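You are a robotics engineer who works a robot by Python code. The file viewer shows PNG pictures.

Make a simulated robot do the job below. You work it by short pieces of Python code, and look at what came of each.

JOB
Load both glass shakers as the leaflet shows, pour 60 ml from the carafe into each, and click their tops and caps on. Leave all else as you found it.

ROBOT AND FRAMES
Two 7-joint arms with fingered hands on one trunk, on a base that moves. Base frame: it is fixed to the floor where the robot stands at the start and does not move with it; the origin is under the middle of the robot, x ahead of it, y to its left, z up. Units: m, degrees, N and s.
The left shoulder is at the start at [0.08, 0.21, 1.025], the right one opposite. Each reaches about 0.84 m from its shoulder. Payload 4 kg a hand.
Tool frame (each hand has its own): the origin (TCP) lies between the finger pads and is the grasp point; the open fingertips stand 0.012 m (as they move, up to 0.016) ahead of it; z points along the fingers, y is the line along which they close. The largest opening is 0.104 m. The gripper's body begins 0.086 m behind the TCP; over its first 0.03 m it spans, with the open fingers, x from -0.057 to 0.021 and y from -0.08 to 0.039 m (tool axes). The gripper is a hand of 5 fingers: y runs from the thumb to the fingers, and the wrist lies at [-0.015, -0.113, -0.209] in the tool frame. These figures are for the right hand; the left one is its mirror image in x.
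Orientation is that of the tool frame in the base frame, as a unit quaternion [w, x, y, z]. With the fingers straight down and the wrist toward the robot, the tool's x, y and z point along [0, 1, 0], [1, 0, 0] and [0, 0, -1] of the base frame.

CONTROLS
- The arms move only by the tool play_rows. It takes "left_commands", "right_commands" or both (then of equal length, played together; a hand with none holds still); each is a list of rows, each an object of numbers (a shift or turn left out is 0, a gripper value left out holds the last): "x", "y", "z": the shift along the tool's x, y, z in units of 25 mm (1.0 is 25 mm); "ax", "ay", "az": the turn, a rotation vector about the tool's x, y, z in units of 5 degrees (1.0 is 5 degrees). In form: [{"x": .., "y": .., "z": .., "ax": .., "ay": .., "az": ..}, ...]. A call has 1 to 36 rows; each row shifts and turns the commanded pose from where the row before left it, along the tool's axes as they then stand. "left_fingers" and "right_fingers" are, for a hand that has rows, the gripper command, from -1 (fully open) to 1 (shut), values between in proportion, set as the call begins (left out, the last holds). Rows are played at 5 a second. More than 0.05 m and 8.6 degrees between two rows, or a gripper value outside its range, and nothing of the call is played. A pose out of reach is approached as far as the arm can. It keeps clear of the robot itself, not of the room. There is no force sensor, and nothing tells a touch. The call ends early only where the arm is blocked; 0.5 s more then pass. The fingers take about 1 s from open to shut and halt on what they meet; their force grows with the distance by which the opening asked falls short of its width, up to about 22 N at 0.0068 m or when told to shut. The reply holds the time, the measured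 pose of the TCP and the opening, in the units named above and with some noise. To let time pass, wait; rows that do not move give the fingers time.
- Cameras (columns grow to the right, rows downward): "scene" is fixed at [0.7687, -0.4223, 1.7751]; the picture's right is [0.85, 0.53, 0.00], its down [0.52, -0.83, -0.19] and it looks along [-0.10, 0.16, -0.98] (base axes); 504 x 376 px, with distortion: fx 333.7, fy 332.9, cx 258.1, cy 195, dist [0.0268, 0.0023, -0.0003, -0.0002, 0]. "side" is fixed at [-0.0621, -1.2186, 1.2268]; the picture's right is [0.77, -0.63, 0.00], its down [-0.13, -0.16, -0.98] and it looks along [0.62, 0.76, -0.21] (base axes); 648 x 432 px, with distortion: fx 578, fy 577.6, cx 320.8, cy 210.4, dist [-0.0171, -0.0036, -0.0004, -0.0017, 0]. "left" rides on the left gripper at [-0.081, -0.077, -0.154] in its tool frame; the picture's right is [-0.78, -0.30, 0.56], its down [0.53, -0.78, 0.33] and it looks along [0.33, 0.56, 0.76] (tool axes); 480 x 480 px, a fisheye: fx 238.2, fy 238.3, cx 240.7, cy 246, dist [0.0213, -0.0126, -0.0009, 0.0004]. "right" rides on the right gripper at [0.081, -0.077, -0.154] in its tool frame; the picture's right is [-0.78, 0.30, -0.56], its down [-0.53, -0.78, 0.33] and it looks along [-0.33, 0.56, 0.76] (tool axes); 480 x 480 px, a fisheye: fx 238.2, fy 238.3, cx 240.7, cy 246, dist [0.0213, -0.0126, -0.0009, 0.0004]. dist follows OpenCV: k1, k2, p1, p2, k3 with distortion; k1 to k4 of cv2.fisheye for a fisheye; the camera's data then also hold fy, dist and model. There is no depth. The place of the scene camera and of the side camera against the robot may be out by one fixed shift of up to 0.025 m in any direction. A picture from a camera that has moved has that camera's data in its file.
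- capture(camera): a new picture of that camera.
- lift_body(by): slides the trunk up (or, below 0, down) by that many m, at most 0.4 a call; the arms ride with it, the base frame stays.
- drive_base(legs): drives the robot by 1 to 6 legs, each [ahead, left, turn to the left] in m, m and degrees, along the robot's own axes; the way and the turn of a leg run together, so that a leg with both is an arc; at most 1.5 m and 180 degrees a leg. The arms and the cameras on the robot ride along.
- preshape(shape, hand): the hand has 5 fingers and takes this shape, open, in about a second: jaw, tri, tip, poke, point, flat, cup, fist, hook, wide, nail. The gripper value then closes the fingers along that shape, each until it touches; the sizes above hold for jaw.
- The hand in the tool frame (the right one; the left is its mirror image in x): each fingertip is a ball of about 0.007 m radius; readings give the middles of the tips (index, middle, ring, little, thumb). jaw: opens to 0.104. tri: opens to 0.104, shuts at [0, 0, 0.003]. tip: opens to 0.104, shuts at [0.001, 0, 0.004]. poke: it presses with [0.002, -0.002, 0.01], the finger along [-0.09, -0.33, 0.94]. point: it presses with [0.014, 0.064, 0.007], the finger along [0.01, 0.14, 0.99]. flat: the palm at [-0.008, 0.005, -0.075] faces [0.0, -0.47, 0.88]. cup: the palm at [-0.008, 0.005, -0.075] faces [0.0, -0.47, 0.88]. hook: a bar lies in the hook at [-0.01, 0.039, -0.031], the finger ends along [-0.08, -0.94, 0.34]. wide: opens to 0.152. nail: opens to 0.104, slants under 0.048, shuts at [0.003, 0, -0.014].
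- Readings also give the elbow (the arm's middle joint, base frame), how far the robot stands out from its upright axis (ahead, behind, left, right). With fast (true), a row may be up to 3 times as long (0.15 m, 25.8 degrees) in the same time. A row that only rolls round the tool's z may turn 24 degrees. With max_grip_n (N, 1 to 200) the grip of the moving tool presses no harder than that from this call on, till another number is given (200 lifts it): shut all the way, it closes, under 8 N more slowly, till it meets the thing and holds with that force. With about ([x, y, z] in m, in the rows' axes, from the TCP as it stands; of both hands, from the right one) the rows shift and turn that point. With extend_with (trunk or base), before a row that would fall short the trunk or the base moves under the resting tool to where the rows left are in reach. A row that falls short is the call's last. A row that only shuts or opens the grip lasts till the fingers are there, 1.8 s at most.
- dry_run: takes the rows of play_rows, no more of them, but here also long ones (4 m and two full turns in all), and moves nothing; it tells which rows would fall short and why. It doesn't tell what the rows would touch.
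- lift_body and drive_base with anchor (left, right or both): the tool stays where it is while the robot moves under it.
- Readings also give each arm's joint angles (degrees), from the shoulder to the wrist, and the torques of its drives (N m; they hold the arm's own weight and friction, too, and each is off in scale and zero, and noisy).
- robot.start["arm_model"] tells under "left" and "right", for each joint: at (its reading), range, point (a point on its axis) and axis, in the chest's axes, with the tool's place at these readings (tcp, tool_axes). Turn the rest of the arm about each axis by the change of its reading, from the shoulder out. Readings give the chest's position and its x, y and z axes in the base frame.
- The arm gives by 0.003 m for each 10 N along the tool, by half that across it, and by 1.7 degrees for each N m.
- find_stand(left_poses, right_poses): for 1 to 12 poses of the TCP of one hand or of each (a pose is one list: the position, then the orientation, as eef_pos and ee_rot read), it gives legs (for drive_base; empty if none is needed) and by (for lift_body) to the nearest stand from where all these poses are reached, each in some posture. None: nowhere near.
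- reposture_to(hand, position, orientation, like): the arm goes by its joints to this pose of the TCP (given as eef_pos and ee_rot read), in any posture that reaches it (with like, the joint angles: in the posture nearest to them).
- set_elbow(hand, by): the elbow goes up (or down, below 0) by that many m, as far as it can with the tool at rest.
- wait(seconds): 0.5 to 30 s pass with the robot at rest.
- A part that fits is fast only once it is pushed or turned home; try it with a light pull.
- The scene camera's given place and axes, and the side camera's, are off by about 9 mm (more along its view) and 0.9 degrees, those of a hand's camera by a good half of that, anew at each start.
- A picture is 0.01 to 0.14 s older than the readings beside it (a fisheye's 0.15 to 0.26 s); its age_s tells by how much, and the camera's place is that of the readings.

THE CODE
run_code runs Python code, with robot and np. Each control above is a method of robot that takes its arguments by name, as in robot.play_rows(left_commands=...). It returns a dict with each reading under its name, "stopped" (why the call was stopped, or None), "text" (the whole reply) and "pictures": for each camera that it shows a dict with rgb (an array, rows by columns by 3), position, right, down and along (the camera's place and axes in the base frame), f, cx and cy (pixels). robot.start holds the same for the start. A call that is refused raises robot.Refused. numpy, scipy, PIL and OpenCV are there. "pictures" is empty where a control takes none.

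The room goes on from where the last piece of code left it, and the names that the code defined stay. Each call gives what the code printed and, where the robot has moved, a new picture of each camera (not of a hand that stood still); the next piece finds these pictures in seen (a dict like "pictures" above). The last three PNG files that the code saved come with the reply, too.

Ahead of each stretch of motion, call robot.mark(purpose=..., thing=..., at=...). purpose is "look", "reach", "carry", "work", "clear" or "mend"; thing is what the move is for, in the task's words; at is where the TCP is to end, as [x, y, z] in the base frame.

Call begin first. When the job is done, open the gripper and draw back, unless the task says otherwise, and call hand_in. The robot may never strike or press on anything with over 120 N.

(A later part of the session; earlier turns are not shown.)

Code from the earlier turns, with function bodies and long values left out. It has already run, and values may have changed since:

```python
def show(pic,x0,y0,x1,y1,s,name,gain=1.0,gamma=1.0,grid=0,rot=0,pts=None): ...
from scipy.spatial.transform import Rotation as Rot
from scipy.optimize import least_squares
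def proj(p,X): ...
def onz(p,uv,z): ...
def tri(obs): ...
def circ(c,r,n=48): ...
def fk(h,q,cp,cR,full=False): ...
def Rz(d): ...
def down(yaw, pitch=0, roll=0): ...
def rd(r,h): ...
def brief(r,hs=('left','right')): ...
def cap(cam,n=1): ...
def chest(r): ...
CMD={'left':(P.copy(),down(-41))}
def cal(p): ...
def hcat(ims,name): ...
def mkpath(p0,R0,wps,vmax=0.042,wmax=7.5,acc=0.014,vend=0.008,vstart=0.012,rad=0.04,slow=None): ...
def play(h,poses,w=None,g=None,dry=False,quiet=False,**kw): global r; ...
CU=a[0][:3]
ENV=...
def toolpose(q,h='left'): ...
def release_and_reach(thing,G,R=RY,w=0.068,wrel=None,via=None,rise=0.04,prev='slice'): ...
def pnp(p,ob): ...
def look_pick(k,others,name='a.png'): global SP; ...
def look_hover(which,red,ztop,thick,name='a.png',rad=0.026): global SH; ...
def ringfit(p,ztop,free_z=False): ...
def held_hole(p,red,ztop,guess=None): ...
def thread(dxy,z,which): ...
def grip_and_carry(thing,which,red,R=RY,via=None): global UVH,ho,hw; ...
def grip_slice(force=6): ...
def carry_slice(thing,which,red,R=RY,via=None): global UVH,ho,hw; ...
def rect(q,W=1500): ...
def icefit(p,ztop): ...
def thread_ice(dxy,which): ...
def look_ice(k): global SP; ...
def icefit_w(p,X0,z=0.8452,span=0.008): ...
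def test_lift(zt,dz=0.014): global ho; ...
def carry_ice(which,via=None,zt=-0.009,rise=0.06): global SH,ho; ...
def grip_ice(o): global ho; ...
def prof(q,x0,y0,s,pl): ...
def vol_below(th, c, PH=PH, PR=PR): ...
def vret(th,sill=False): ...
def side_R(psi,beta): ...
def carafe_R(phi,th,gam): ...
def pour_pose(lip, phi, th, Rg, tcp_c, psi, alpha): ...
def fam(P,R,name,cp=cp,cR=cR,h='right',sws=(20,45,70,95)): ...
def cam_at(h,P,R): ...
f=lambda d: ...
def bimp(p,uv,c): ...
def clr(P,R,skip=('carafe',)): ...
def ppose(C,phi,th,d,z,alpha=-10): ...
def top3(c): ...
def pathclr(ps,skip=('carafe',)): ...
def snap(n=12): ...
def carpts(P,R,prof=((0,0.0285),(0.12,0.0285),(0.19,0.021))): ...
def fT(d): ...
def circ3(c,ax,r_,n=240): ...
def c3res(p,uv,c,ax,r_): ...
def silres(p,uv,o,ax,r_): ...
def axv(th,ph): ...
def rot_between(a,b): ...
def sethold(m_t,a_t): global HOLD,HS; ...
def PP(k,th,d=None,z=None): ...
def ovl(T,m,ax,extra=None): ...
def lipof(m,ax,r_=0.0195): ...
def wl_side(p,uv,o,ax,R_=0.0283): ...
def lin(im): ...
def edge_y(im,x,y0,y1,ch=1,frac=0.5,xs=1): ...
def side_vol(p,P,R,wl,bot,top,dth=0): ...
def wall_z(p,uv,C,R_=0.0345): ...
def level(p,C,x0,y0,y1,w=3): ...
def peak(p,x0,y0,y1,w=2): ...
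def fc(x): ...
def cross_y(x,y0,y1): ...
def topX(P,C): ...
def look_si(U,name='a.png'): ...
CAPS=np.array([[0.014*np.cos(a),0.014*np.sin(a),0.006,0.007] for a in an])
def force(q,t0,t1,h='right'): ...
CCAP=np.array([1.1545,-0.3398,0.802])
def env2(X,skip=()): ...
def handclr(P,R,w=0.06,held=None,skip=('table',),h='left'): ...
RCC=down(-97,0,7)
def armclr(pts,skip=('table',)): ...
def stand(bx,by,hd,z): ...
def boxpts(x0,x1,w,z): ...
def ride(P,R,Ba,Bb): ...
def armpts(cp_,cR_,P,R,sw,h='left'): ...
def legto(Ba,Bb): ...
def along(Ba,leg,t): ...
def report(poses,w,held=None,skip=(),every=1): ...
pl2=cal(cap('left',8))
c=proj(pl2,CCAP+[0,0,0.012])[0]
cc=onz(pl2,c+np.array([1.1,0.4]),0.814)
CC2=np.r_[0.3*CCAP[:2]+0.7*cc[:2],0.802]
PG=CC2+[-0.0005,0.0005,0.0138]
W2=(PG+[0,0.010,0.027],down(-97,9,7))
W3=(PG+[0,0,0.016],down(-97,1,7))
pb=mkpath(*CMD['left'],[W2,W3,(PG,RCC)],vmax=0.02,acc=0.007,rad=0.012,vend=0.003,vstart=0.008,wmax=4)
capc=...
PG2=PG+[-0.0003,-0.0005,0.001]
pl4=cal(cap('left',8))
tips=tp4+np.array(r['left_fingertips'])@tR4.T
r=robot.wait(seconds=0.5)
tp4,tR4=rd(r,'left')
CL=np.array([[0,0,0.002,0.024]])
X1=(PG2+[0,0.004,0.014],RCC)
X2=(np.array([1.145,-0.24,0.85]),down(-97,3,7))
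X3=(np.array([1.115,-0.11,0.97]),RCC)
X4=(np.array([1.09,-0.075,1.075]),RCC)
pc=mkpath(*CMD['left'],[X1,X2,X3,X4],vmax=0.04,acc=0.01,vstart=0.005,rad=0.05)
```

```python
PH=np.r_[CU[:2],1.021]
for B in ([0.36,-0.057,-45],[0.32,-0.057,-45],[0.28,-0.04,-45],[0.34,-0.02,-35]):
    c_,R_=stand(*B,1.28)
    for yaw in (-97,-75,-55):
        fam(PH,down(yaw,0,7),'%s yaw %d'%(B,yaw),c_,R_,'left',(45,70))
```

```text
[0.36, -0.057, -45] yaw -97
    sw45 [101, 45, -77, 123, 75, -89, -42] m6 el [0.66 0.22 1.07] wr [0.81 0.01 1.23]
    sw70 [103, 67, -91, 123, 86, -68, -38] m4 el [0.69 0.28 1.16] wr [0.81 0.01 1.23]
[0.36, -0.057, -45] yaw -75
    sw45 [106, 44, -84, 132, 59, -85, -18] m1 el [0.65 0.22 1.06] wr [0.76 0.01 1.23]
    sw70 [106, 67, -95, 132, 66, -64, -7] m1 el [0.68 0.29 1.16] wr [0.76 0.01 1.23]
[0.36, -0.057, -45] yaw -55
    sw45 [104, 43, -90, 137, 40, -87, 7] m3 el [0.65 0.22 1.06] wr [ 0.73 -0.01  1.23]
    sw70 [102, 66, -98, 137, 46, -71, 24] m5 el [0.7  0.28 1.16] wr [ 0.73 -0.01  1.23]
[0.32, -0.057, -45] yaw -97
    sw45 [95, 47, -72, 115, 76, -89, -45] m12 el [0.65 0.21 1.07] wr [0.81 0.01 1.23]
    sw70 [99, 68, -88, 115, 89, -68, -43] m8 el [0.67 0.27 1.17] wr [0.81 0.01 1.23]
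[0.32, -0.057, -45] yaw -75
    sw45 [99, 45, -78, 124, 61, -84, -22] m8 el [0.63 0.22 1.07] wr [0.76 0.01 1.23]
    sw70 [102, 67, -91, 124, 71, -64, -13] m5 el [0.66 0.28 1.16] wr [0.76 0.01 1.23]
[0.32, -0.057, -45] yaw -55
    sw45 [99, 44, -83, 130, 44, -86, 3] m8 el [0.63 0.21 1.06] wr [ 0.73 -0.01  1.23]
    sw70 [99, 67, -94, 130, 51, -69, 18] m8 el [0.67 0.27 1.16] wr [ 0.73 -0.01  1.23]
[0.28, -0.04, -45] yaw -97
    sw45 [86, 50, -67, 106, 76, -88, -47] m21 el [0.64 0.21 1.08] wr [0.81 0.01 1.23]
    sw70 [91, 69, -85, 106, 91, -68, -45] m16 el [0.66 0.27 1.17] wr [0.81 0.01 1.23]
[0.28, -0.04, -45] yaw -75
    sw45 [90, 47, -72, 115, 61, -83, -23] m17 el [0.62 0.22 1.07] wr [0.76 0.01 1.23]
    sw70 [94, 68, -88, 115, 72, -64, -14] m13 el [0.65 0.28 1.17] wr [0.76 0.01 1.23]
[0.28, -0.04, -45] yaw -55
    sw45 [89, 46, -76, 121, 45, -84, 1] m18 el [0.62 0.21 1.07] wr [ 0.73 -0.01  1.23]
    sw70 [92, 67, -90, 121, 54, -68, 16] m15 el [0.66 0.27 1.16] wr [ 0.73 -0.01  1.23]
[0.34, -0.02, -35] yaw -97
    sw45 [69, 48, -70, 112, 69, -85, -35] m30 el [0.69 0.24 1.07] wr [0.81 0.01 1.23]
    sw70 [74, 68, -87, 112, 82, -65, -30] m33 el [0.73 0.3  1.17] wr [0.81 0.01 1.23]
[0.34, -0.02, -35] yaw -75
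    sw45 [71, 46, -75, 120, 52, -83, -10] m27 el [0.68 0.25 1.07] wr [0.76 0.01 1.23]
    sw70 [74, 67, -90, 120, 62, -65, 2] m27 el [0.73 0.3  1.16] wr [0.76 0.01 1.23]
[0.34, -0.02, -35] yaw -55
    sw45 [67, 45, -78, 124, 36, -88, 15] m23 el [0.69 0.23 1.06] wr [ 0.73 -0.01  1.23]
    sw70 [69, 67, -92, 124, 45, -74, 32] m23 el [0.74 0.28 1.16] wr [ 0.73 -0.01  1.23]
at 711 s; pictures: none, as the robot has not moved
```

```python
X1=(PG2+[0,0.003,0.009],RCC);X2=(np.array([1.147,-0.255,0.836]),down(-97,5,7));X3=(np.array([1.122,-0.135,0.93]),down(-97,2,7));X4=(np.array([1.10,-0.10,1.07]),RCC)
pc=mkpath(*CMD['left'],[X1,X2,X3,X4],vmax=0.04,acc=0.008,vstart=0.003,rad=0.06)
CL=CAPS.copy();report(pc,0.035,held=CL)
if play('left',pc,dry=True):
    robot.mark(purpose='carry',thing='copper cap',at=[float(CU[0]),float(CU[1]),1.021])
    play('left',pc);brief(r,['left'])
    cp,cR=chest(r)
    pl5=cal(cap('left',8));tp5,tR5=rd(r,'left')
    a=show(pl4,205,245,285,330,9,None,gain=2.0,grid=10);b=show(pl5,205,245,285,330,9,None,gain=1.5,grid=10);hcat([a,b],'a.png')
```

```text
0 [ 1.153 -0.336  0.823] [('table', (0.006, 26)), ('leaflet', (0.018, 24)), ('wall', (0.024, 23)), ('fin', (0.038, 37))] [('leaflet', 0.032), ('wall', 0.047)]
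1 [ 1.152 -0.324  0.827] [('table', (0.011, 26)), ('leaflet', (0.015, 24)), ('wall', (0.026, 23)), ('fin', (0.035, 26))] [('leaflet', 0.04), ('wall', 0.048)]
2 [ 1.15  -0.302  0.83 ] [('table', (0.013, 37)), ('leaflet', (0.016, 24)), ('wall', (0.028, 23)), ('fin', (0.034, 27))] [('wall', 0.051), ('leaflet', 0.054)]
3 [ 1.148 -0.274  0.835] [('table', (0.018, 37)), ('wall', (0.031, 23)), ('leaflet', (0.034, 24)), ('fin', (0.037, 0))] [('wall', 0.054), ('leaflet', 0.075)]
4 [ 1.144 -0.242  0.849] [('table', (0.032, 37)), ('wall', (0.037, 23)), ('fin', (0.052, 1)), ('leaflet', (0.06, 24))] [('wall', 0.061), ('leaflet', 0.099)]
5 [ 1.138 -0.211  0.871] [('wall', (0.045, 23)), ('table', (0.054, 37)), ('fin', (0.074, 2)), ('leaflet', (0.077, 16))] [('wall', 0.069), ('leaflet', 0.12)]
6 [ 1.131 -0.18   0.894] [('wall', (0.053, 23)), ('leaflet', (0.069, 15)), ('table', (0.078, 37)), ('fin', (0.099, 3))] [('wall', 0.077), ('leaflet', 0.146)]
7 [ 1.125 -0.154  0.92 ] [('wall', (0.061, 23)), ('leaflet', (0.065, 3)), ('table', (0.104, 37)), ('fin', (0.122, 3))] [('wall', 0.085), ('leaflet', 0.172)]
8 [ 1.119 -0.135  0.949] [('leaflet', (0.06, 3)), ('wall', (0.068, 23)), ('table', (0.133, 26)), ('fin', (0.139, 3))] [('wall', 0.092), ('leaflet', 0.196)]
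9 [ 1.114 -0.123  0.978] [('leaflet', (0.058, 3)), ('wall', (0.074, 23)), ('fin', (0.151, 3)), ('table', (0.162, 26))] [('wall', 0.097), ('cuneck', 0.205)]
10 [ 1.11  -0.116  1.005] [('leaflet', (0.06, 3)), ('wall', (0.078, 23)), ('fin', (0.161, 2)), ('table', (0.189, 26))] [('wall', 0.101), ('cuneck', 0.208)]
11 [ 1.107 -0.11   1.028] [('leaflet', (0.069, 2)), ('wall', (0.082, 23)), ('fin', (0.17, 1)), ('table', (0.211, 26))] [('wall', 0.105), ('cuneck', 0.211)]
12 [ 1.104 -0.106  1.046] [('leaflet', (0.075, 2)), ('wall', (0.086, 23)), ('fin', (0.178, 1)), ('table', (0.23, 26))] [('wall', 0.108), ('cuneck', 0.213)]
13 [ 1.102 -0.102  1.06 ] [('leaflet', (0.082, 2)), ('wall', (0.088, 23)), ('fin', (0.184, 1)), ('cu', (0.242, 26))] [('wall', 0.11), ('cuneck', 0.215)]
14 [ 1.1  -0.1   1.07] [('leaflet', (0.085, 1)), ('wall', (0.09, 23)), ('fin', (0.189, 1)), ('cu', (0.243, 26))] [('wall', 0.112), ('cuneck', 0.216)]
15 rows: every row is in reach
t 718.4 15 rows; stopped None pos [ 1.1006 -0.0991  1.07  ] err mm [0.6 0.9 0. ] deg [-0.3  0.   0.2] w 0.0343 elbow [0.9327, 0.2316, 1.1534] q [88.2, 66.3, -68.9, 100.4, 91.8, -83.0, -47.6] chest [0.5466, -0.0612, 1.2818]
t 718.4 stopped None base [0.5426, -0.0567, -44.8] chest [0.5466, -0.0612, 1.2818]
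left [1.1006, -0.0991, 1.07] [0.006, 0.996, -0.059, 0.061] w 0.0343 tri 
  q [88.2, 66.3, -68.9, 100.4, 91.8, -83.0, -47.6] elbow [0.9327, 0.2316, 1.1534] 
  tq [0.06, 10.64, 4.93, 1.57, 0.55, 0.61, 0.06] 
  tips [[-0.0079, 0.022, 0.0036], [0.0089, 0.0234, 0.0034], [0.0253, -0.0037, -0.0658], [0.0364, -0.005, -0.0715], [0.0003, -0.0271, 0.003]]
at 723 s; pictures: scene, left, side, a.png
```

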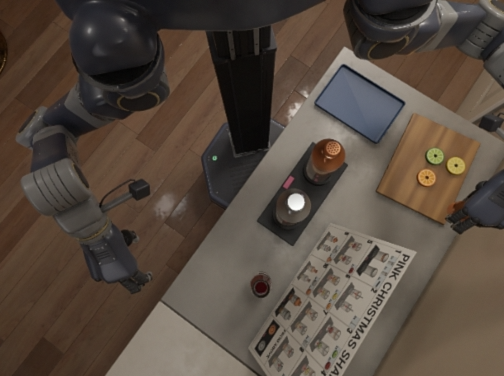

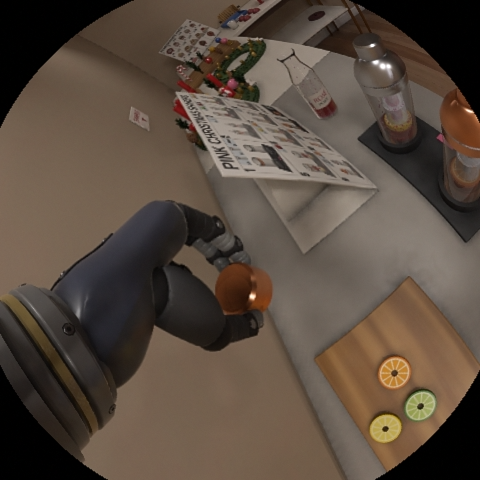

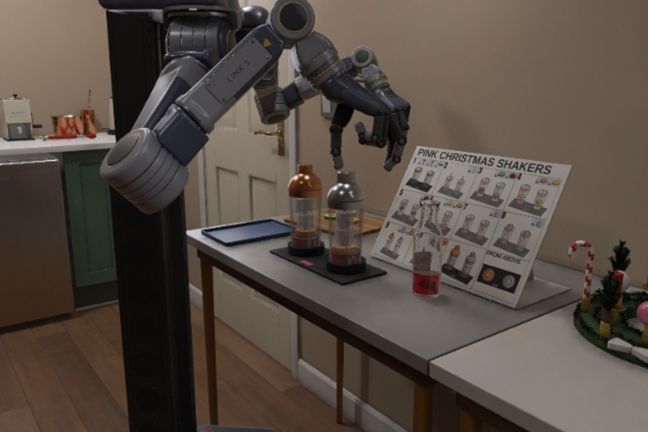

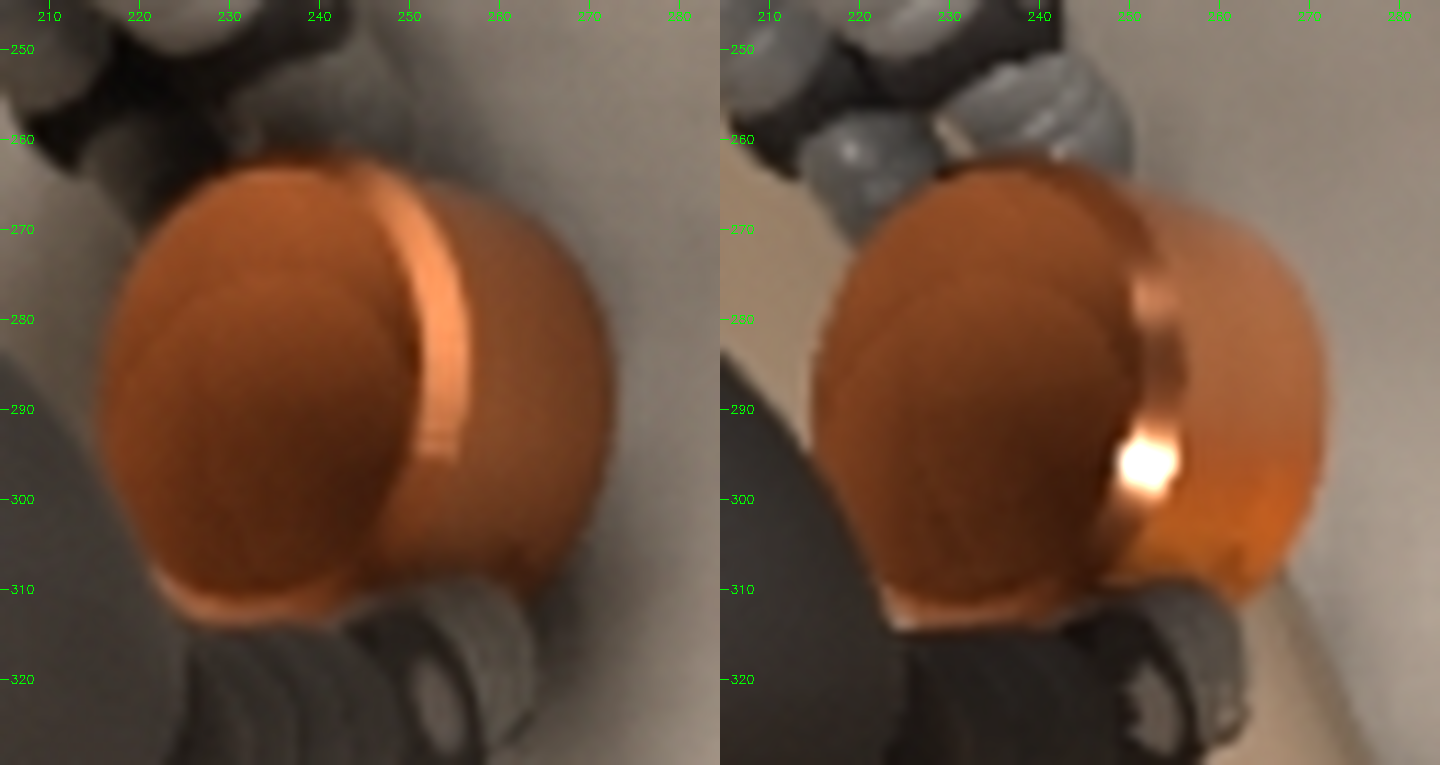

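```python
Bn=np.array(r['robot x, y, heading']);B2=np.array([0.28,-0.04,Bn[2]])
leg2=legto(Bn,B2);print(leg2)
ql=np.array(r['left_joint angles']);qr=np.array(r['right_joint angles']);okk=True
for t in np.linspace(0,1.05,8):
    Bt=along(Bn,leg2,t);dB=np.r_[Bt[:2]-Bn[:2],0];s=str(np.round(Bt,3))
    for h,q in(('left',ql),('right',qr)):
        p_,R_,pts_,_=fk(h,q,cp+dB,cR,True)
        m=min(handclr(p_,R_,0.035,held=CL,skip=(),h=h).items(),key=lambda t:t[1][0]);a=min(armclr(pts_).items(),key=lambda t:t[1])
        okk&=m[1][0]>0.02 and a[1]>0.05;s+=' | %s %s %s'%(np.round(p_,3),m,a)
    print(s)
if okk:
    robot.mark(purpose='carry',thing='copper cap',at=[float(CU[0]),float(CU[1]),1.021])
    r=robot.drive_base(legs=[leg2]);brief(r)
    cp,cR=chest(r);CMD['left']=rd(r,'left');CMD['right']=rd(r,'right')
```

```text
[-0.1981, -0.1732, 0.0]
[  0.543  -0.057 -44.8  ] | [ 1.101 -0.097  1.071] ('wall', (0.088, 23)) ('wall', 0.11) | [ 0.585 -0.538  1.102] ('carafe', (0.227, 0)) ('sineck', 0.349)
[  0.503  -0.054 -44.8  ] | [ 1.062 -0.095  1.071] ('leaflet', (0.087, 5)) ('wall', 0.15) | [ 0.546 -0.535  1.102] ('carafe', (0.26, 0)) ('sineck', 0.381)
[  0.464  -0.052 -44.8  ] | [ 1.023 -0.092  1.071] ('leaflet', (0.097, 5)) ('wall', 0.19) | [ 0.506 -0.533  1.102] ('carafe', (0.295, 0)) ('sineck', 0.414)
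[  0.424  -0.049 -44.8  ] | [ 0.983 -0.09   1.071] ('leaflet', (0.115, 13)) ('wall', 0.229) | [ 0.467 -0.53   1.102] ('carafe', (0.33, 0)) ('sineck', 0.448)
[  0.385  -0.047 -44.8  ] | [ 0.944 -0.087  1.071] ('cu', (0.103, 26)) ('cuneck', 0.248) | [ 0.428 -0.528  1.102] ('carafe', (0.367, 1)) ('sineck', 0.482)
[  0.346  -0.044 -44.8  ] | [ 0.904 -0.085  1.071] ('cuneck', (0.073, 27)) ('cuneck', 0.24) | [ 0.388 -0.525  1.102] ('carafe', (0.403, 1)) ('si', 0.517)
[  0.306  -0.042 -44.8  ] | [ 0.865 -0.082  1.071] ('cuneck', (0.041, 27)) ('cuneck', 0.235) | [ 0.349 -0.523  1.102] ('carafe', (0.44, 1)) ('si', 0.551)
[  0.267  -0.039 -44.8  ] | [ 0.826 -0.08   1.071] ('cuneck', (0.029, 27)) ('cuneck', 0.234) | [ 0.309 -0.52   1.102] ('carafe', (0.477, 1)) ('si', 0.586)
t 726.1 stopped None base [0.2837, -0.041, -44.7] chest [0.2854, -0.0423, 1.2795]
left [0.8393, -0.0805, 1.0684] [0.003, 0.997, -0.058, 0.06] w 0.0334 tri 
  q [88.0, 66.4, -69.0, 100.5, 91.5, -83.0, -47.3] elbow [0.6743, 0.2496, 1.1538] 
  tq [-0.73, 10.67, 3.93, 1.36, 0.47, 0.81, -0.03] 
  tips [[-0.0091, 0.023, 0.0051], [0.009, 0.025, 0.0039], [0.0253, -0.0037, -0.0658], [0.0364, -0.005, -0.0715], [0.0011, -0.027, 0.0031]]
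right [0.3242, -0.5204, 1.0994] [-0.002, 0.907, 0.422, 0.0] w 0.0615 tri 
  q [88.8, 55.9, -60.4, 130.0, 63.8, -97.3, 16.4] elbow [0.0138, -0.4096, 1.1044] 
  tq [-0.58, 7.77, 2.19, 1.11, -0.2, 1.28, 0.12] 
  tips [[0.0081, 0.0374, 0.0038], [-0.0094, 0.0389, 0.0043], [-0.0248, -0.0072, -0.0549], [-0.0354, -0.0085, -0.0617], [0.0001, -0.039, 0.0028]]
at 726 s; pictures: scene, right, left, side
```

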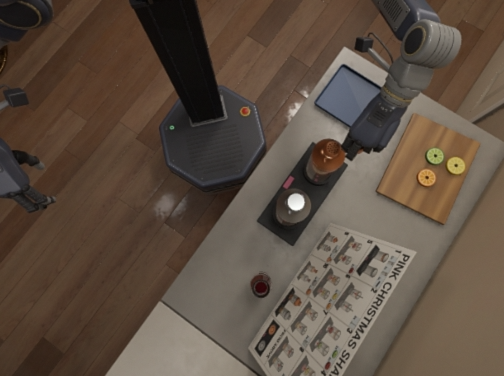

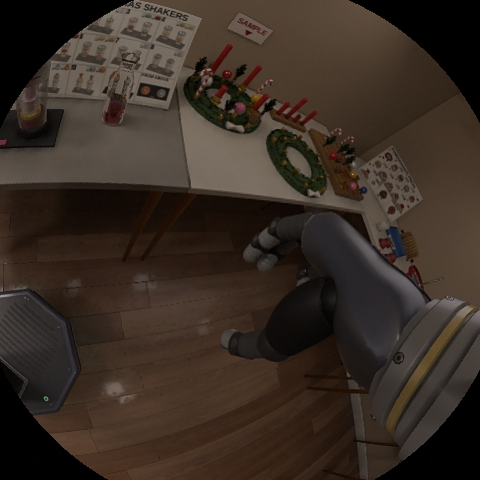

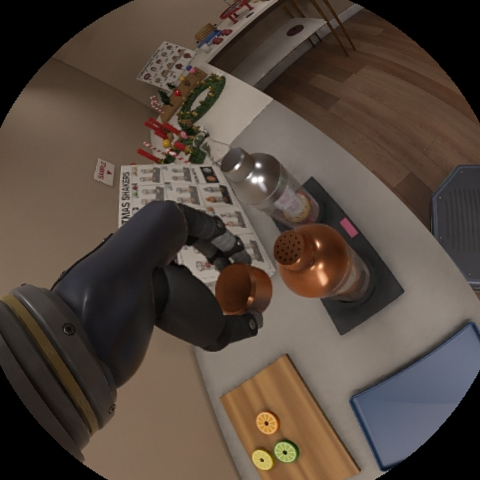

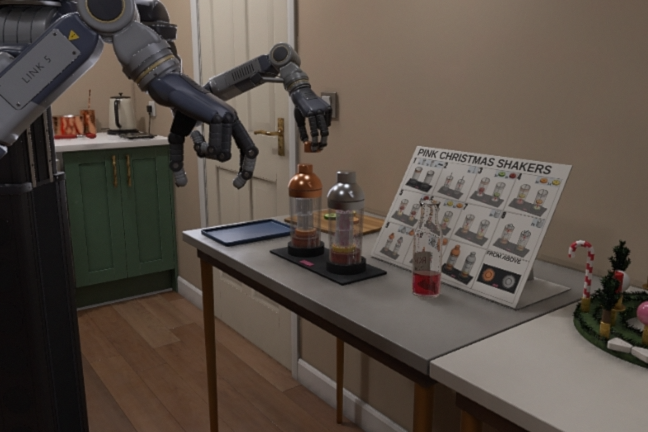

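```python
pl6=cal(cap('left',10));pd6=cal(cap('side',6));tp6,tR6=rd(r,'left')
def capring(P,R,off,ax=None,n=32):
    # off: cap bottom centre in tool frame; ax: cap up axis in tool frame
    u=R@ax;u/=np.linalg.norm(u);e1=np.cross(u,[0,1,0]);e1/=np.linalg.norm(e1);e2=np.cross(u,e1);t=np.linspace(0,2*np.pi,n,endpoint=False)[:,None]
    ring=np.cos(t)*e1+np.sin(t)*e2;c=P+R@off
    return np.vstack([c+0.0212*ring,c+0.021*u+0.0212*ring,c+0.023*u+0.019*ring])
AX=tR4.T@np.array([0,0,1.]);OFF=tR4.T@(np.array([1.1524,-0.3365,0.802])-tp4);print(AX,OFF)
neck=np.vstack([circ(np.r_[CU[:2],1.0265],0.0175,32),circ(np.r_[CU[:2],1.0065],0.0175,32)])
pts=proj(pl6,np.vstack([capring(tp6,tR6,OFF,AX),neck]))
show(pl6,205,220,335,325,10,'a.png',gain=1.8,pts=pts,grid=10)
show(pl6,205,220,335,325,10,'b.png',gain=1.8,grid=10)
pts=proj(pd6,np.vstack([capring(tp6,tR6,OFF,AX),neck]))
a=show(pd6,285,125,340,190,12,None,gain=1.4,pts=pts,grid=10);b=show(pd6,285,125,340,190,12,None,gain=1.4,grid=10);hcat([a,b],'c.png')
```

```text
[ 0.118  -0.0013 -0.993 ] [-0.0011 -0.002   0.0136]
at 737 s; pictures: a.png, b.png, c.png
```

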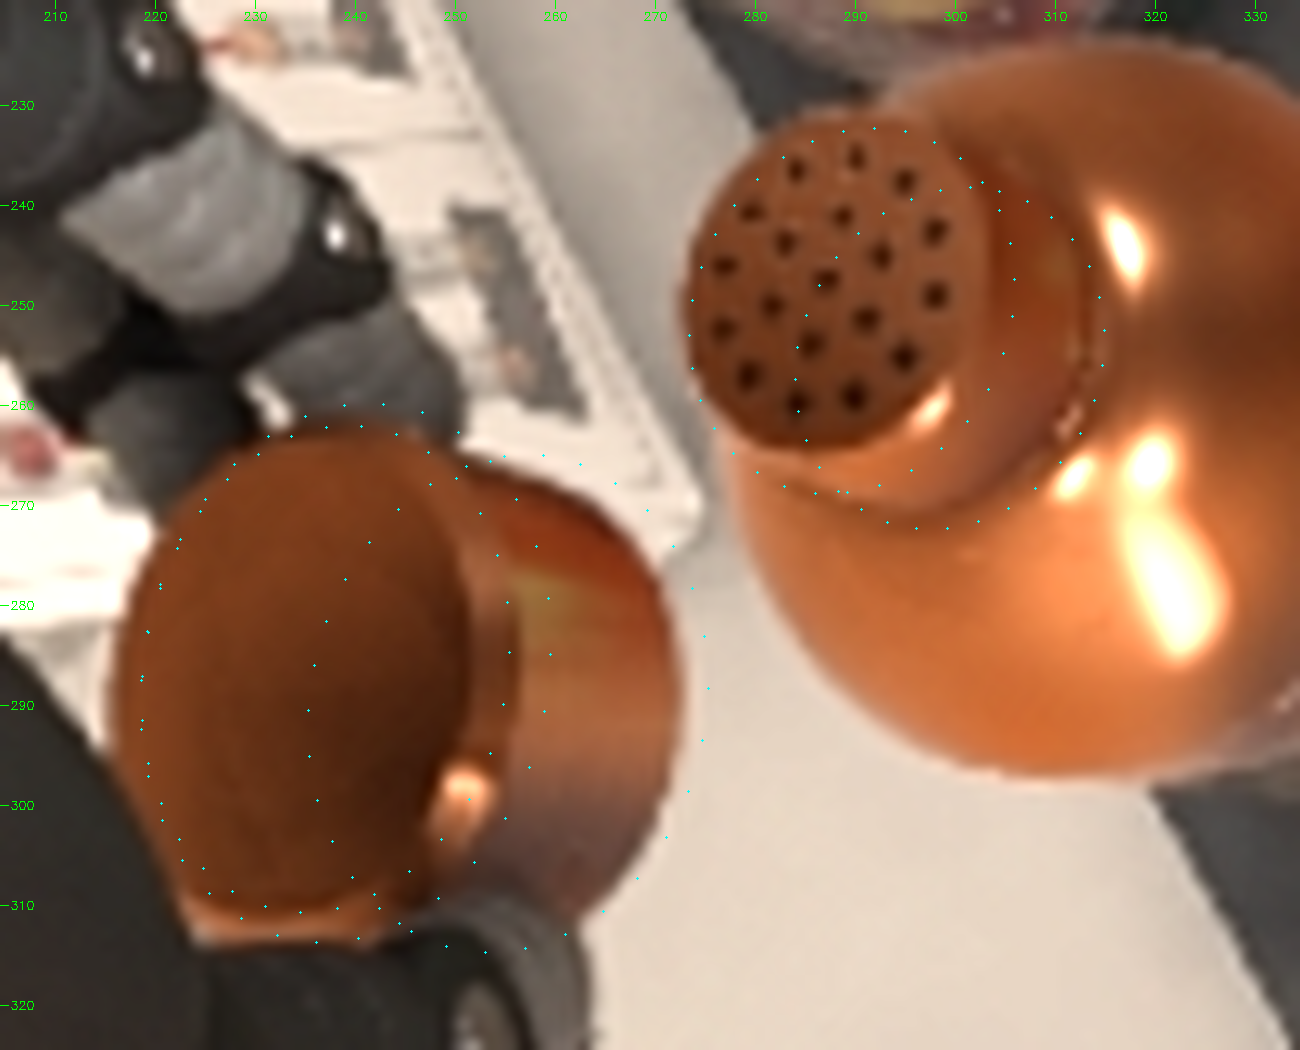

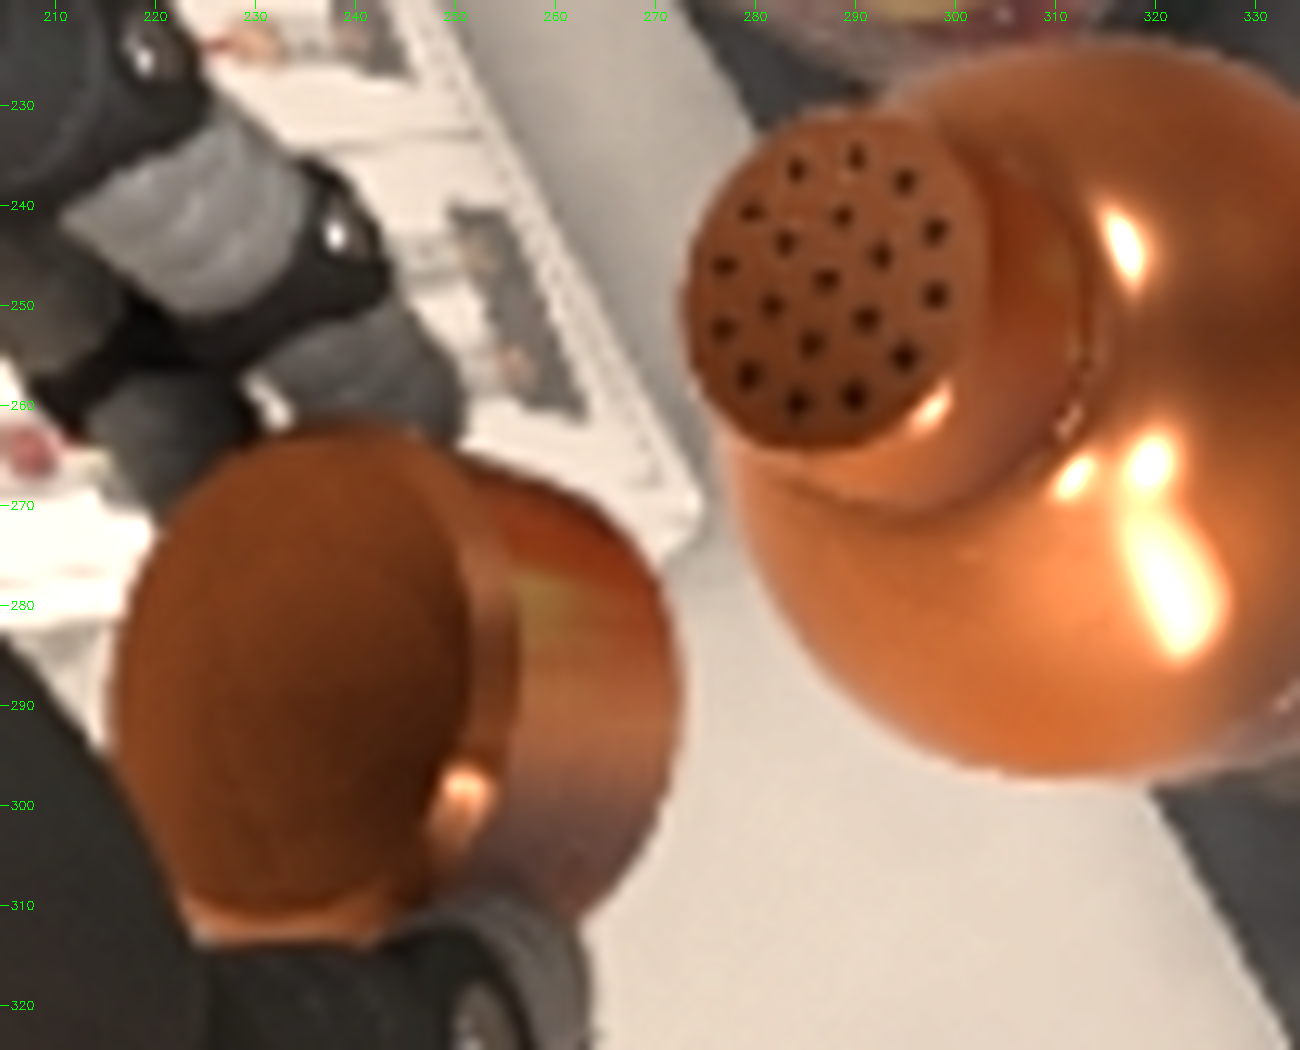

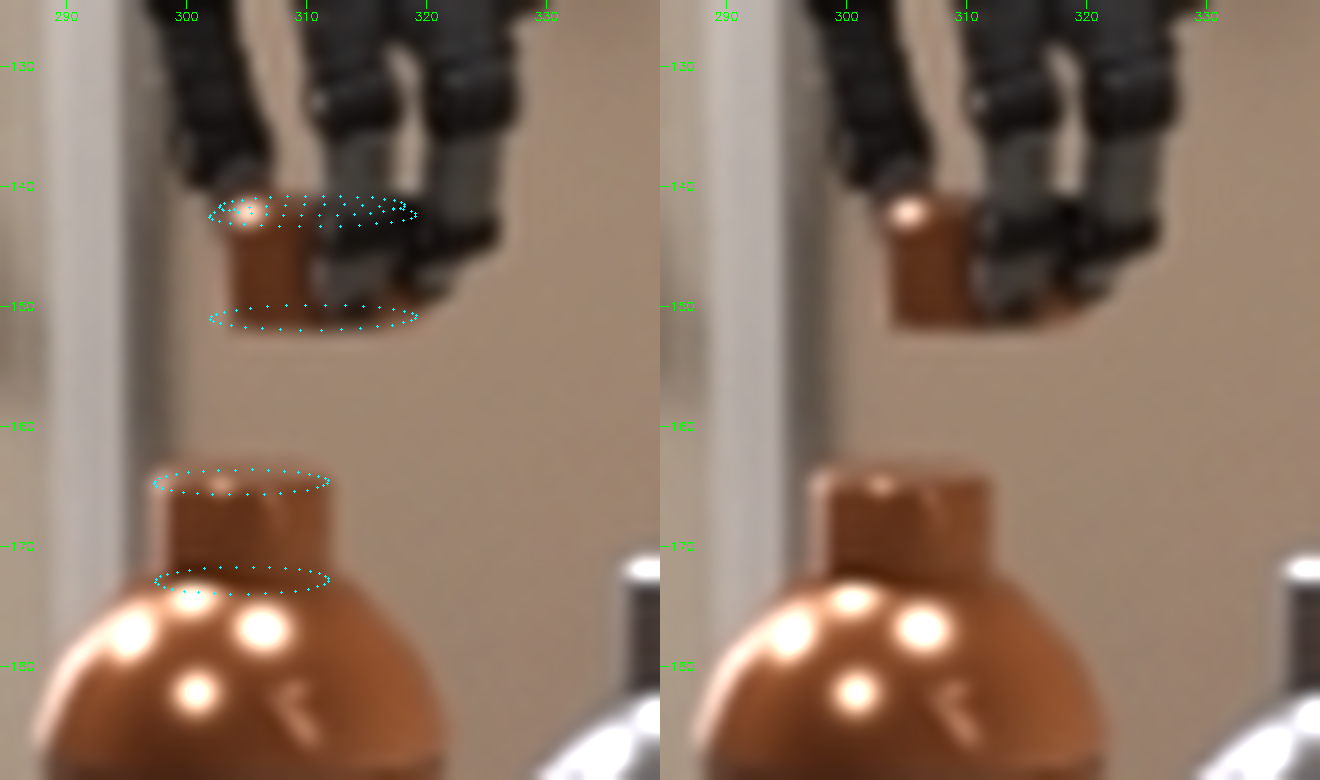

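```python
f=lambda l:np.array([(205+x/10-0.5,220+y/10-0.5) for x,y in l])
top_pts=f([(470,650),(455,560),(420,480),(465,740),(430,830),(290,912),(350,895),(230,900)])   # flat top's edge
sil_top=f([(108,700),(115,620),(150,540),(200,478),(260,438),(340,415),(125,780),(260,948),(320,946)])
sil_bot=f([(683,690),(675,610),(645,545),(590,495),(675,770),(645,845),(600,905)])
chamf=f([(520,650),(505,560),(510,740)])
from scipy.spatial import cKDTree
def rings(P,R,off,ax,Rr=0.0212,rt=0.019,hc=0.021,n=400):
    u=R@ax;u/=np.linalg.norm(u);e1=np.cross(u,[0,1,0]);e1/=np.linalg.norm(e1);e2=np.cross(u,e1);t=np.linspace(0,2*np.pi,n,endpoint=False)[:,None]
    ring=np.cos(t)*e1+np.sin(t)*e2;c=P+R@off
    return c+Rr*ring,c+hc*u+Rr*ring,c+0.023*u+rt*ring
def sd(C,pp):
    o=[];cen=C.mean(0)
    for p in pp:
        i=np.argmin(np.linalg.norm(C-p,axis=1));t=C[(i+1)%len(C)]-C[i-1];n=np.array([t[1],-t[0]]);n/=np.linalg.norm(n)
        if n@(C[i]-cen)<0:n=-n
        o.append(n@(p-C[i]))
    return np.array(o)
def res(x,tilt):
    off=np.array([x[0],x[1],x[2]]);ax=AX+np.array([x[3],x[4],0])
    b,m,t=rings(tp6,tR6,off,ax,x[5],x[6],x[7]);B,M,T=proj(pl6,b),proj(pl6,m),proj(pl6,t)
    s=proj(pd6,b)
    return np.r_[sd(T,top_pts),np.maximum(-np.abs(sd(M,sil_top)),np.minimum(sd(M,sil_top),sd(T,sil_top))),sd(B,sil_bot),sd(M,chamf),(s[:,0].min()-302.6)*0.7,(x[2]-0.0136)/0.002,x[3]/tilt,x[4]/tilt,(x[5]-0.0212)/0.0008,(x[6]-0.019)/0.002,(x[7]-0.021)/0.002]
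for tilt in(0.001,0.1):
    so=least_squares(res,[0,-0.002,0.0136,0,0,0.0212,0.019,0.021],args=(tilt,),x_scale=0.001,diff_step=None)
    print(np.round(so.x,4),np.round(so.fun,1))
nk=onz(pl6,(287.0-0.5,247.9-0.5),1.0265);print('neck',nk,onz(pl6,(286.5,247.4),1.0275),tri([(pl6,(286.6,247.4)),(pd6,(304.7,164.5))]))
print(tp6,np.degrees(Rot.from_matrix(tR6@RCC.T).as_rotvec()),np.degrees(Rot.from_matrix(tR4@RCC.T).as_rotvec()))
```

```text
[ 0.0011 -0.0018  0.0134 -0.     -0.      0.0213  0.0183  0.0219] [-0.7 -0.6  0.7  0.1  0.7 -0.1 -0.  -0.2  0.4  0.8  0.5  0.  -0.5 -0.3 -0.7 -0.  -0.3 -0.1  0.2  0.2 -0.3  0.1  0.1  0.1  0.2 -0.   0.3  0.1 -0.1 -0.  -0.   0.1 -0.3  0.4]
[ 0.0011 -0.0017  0.0133 -0.002  -0.0081  0.0212  0.0183  0.0219] [-0.7 -0.6  0.8 -0.   0.6 -0.1 -0.1 -0.2  0.3  0.8  0.4 -0.  -0.5 -0.3 -0.7 -0.  -0.3 -0.1  0.3  0.2 -0.3  0.1  0.1  0.2  0.1 -0.1  0.1  0.2 -0.2 -0.  -0.1  0.  -0.4  0.4]
neck [ 0.8043 -0.1053  1.0265] [ 0.804  -0.1047  1.0275] (array([ 0.803 , -0.1037,  1.0278]), [array([ 1., -0.]), array([ 0.3, -0.2])])
[ 0.8393 -0.0805  1.0684] [0.0693 0.1079 0.3446] [ 0.1039  0.2135 -0.1193]
at 737 s; pictures: none, as the robot has not moved
```

```python
OFF=np.array([0.0011,-0.0018,0.0134]);NK=np.array([0.8032,-0.1036,1.0275])
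CMD['left']=(tp6.copy(),Rz(0.15)@RCC)
RP=CMD['left'][1];PHV=NK+[0,0,0.005]-RP@OFF;print(PHV)
ph=mkpath(*CMD['left'],[(PHV+[0.006,0.004,0.012],None),(PHV,None)],vmax=0.02,acc=0.007,vstart=0.006,vend=0.003,rad=0.015)
for p,_ in ph: print(np.round(p,4))
if play('left',ph,dry=True):
    robot.mark(purpose='carry',thing='copper cap',at=(PHV-[0,0,0.025]).tolist())
    play('left',ph);brief(r,['left']);cp,cR=chest(r)
    TQ0=np.array(r['left_joint torques'])
    pl7=cal(cap('left',8));pd7=cal(cap('side',8));tp7,tR7=rd(r,'left')
    def neckpts(c): return np.vstack([circ(c,0.0175,32),circ(c-[0,0,0.02],0.0175,32),circ(c-[0,0,0.052],0.0425,48)])
    M=np.vstack([np.vstack(rings(tp7,tR7,OFF,AX,0.0212,0.0183,0.0219,32)),neckpts(NK)])
    a=show(pl7,205,240,325,350,7,None,gain=1.8,pts=proj(pl7,M),grid=10);b=show(pl7,205,240,325,350,7,None,gain=1.8,grid=10);hcat([a,b],'a.png')
    a=show(pd7,283,138,328,190,16,None,gain=1.4,pts=proj(pd7,M),grid=10);b=show(pd7,283,138,328,190,16,None,gain=1.4,grid=10);hcat([a,b],'c.png')
```

```text
[ 0.8003 -0.1051  1.0457]
[ 0.8331 -0.0844  1.0664]
[ 0.8228 -0.0908  1.063 ]
[ 0.8121 -0.0974  1.0596]
[ 0.8053 -0.1018  1.0548]
[ 0.802  -0.1039  1.0491]
[ 0.8003 -0.1051  1.0457]
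6 rows: every row is in reach
t 742.4 6 rows; stopped None pos [ 0.8013 -0.1057  1.0459] err mm [ 1.  -0.6  0.2] deg [ 0.1 -0.   0.2] w 0.033 elbow [0.6635, 0.2437, 1.1335] q [88.8, 61.5, -73.6, 108.9, 85.1, -80.2, -41.0] chest [0.2857, -0.0424, 1.2795]
t 742.4 stopped None base [0.2838, -0.041, -44.7] chest [0.2857, -0.0424, 1.2795]
left [0.8013, -0.1057, 1.0459] [0.003, 0.996, -0.058, 0.061] w 0.033 tri 
  q [88.8, 61.5, -73.6, 108.9, 85.1, -80.2, -41.0] elbow [0.6635, 0.2437, 1.1335] 
  tq [-0.64, 9.43, 4.63, 1.62, 0.41, 0.77, 0.07] 
  tips [[-0.0091, 0.023, 0.0051], [0.009, 0.025, 0.0039], [0.0253, -0.0037, -0.0658], [0.0364, -0.005, -0.0715], [0.0005, -0.0276, 0.0026]]
at 751 s; pictures: scene, left, side, a.png, c.png
```

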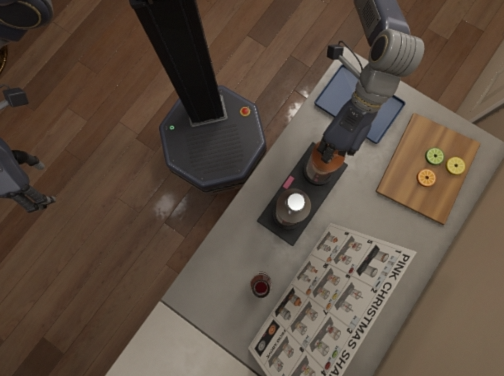

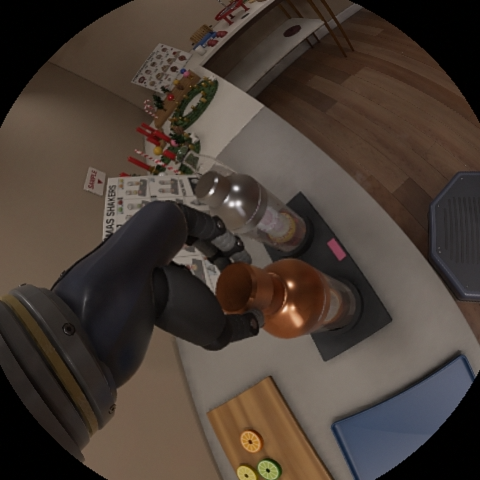

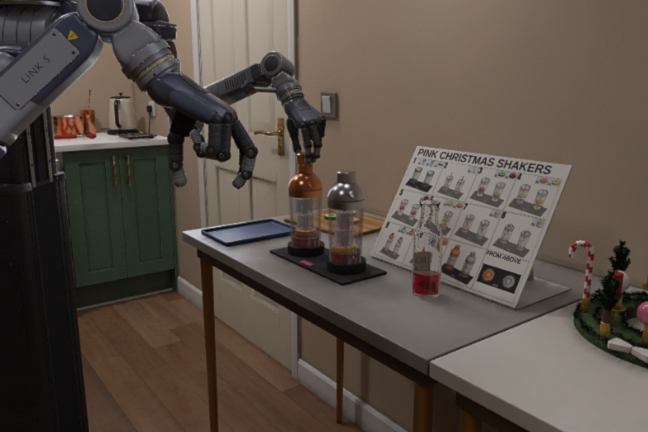

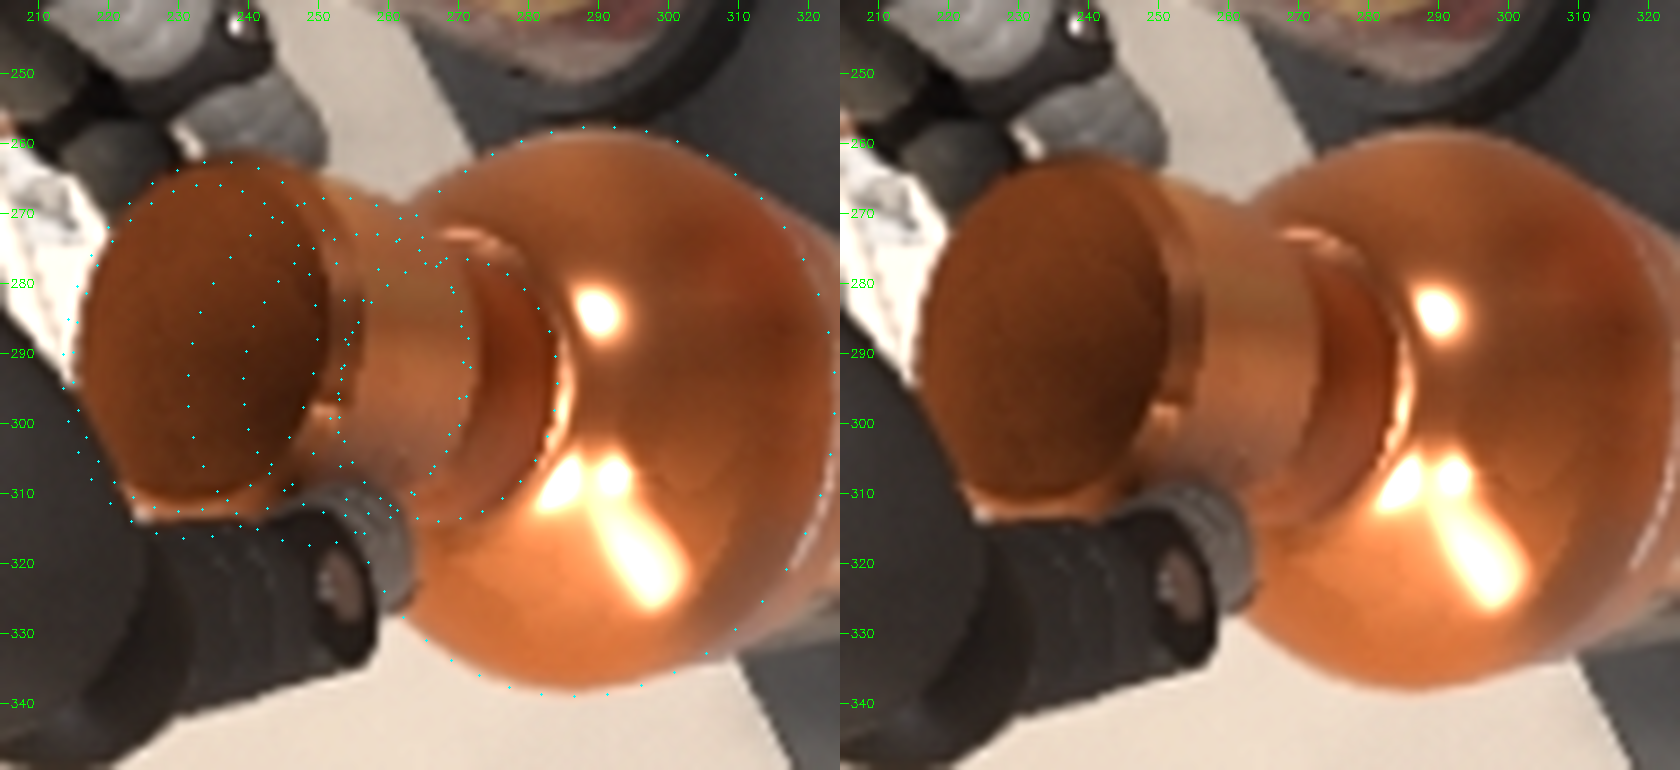

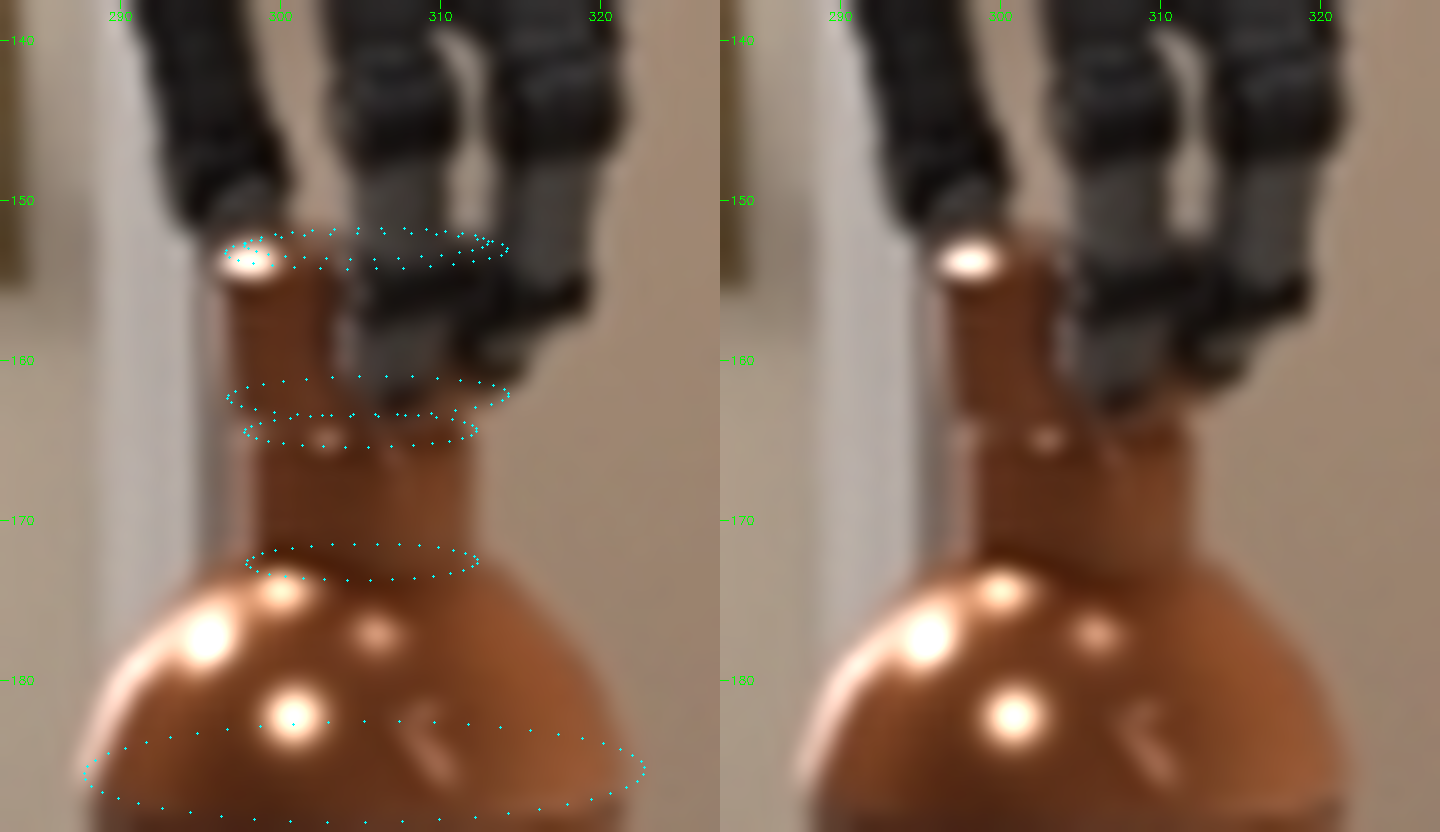

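```python
PA=PHV+[-0.0004,0.001,0]
zs=[1.0445,1.042,1.0395,1.037,1.034,1.031]
robot.mark(purpose='carry',thing='copper cap',at=[float(PA[0]),float(PA[1]),1.021])
play('left',[(np.r_[PA[:2],z],RP) for z in zs]);brief(r,['left'])
TQ1=np.array(r['left_joint torques']);print(force(r['left_joint angles'],TQ0,TQ1,'left'))
pl8=cal(cap('left',6));pd8=cal(cap('side',6))
a=show(pl7,205,240,325,350,7,None,gain=1.8,grid=10);b=show(pl8,205,240,325,350,7,None,gain=1.8,grid=10);hcat([a,b],'a.png')
a=show(pd7,283,138,328,190,16,None,gain=1.4,grid=10);b=show(pd8,283,138,328,190,16,None,gain=1.4,grid=10);hcat([a,b],'c.png')
```

```text
t 752.9 6 rows; stopped None pos [ 0.8012 -0.1049  1.031 ] err mm [ 1.3 -0.8  0. ] deg [0.1 0.1 0.2] w 0.033 elbow [0.6524, 0.2473, 1.126] q [90.0, 60.3, -76.1, 108.6, 84.0, -78.5, -42.5] chest [0.2858, -0.0425, 1.2791]
t 752.9 stopped None base [0.2838, -0.041, -44.7] chest [0.2858, -0.0425, 1.2791]
left [0.8012, -0.1049, 1.031] [0.003, 0.997, -0.058, 0.06] w 0.033 tri 
  q [90.0, 60.3, -76.1, 108.6, 84.0, -78.5, -42.5] elbow [0.6524, 0.2473, 1.126] 
  tq [-0.15, 8.58, 4.54, 2.4, 0.33, 0.79, -0.01] 
  tips [[-0.0091, 0.023, 0.0051], [0.009, 0.025, 0.0039], [0.0253, -0.0037, -0.0658], [0.0364, -0.005, -0.0715], [0.0005, -0.0276, 0.0026]]
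(array([ 1.5, -0.5, -0.6]), np.float64(0.1), array([-0.  ,  0.11,  0.29,  0.13,  0.06,  0.09,  0.  ]))
at 759 s; pictures: scene, left, side, a.png, c.png
```

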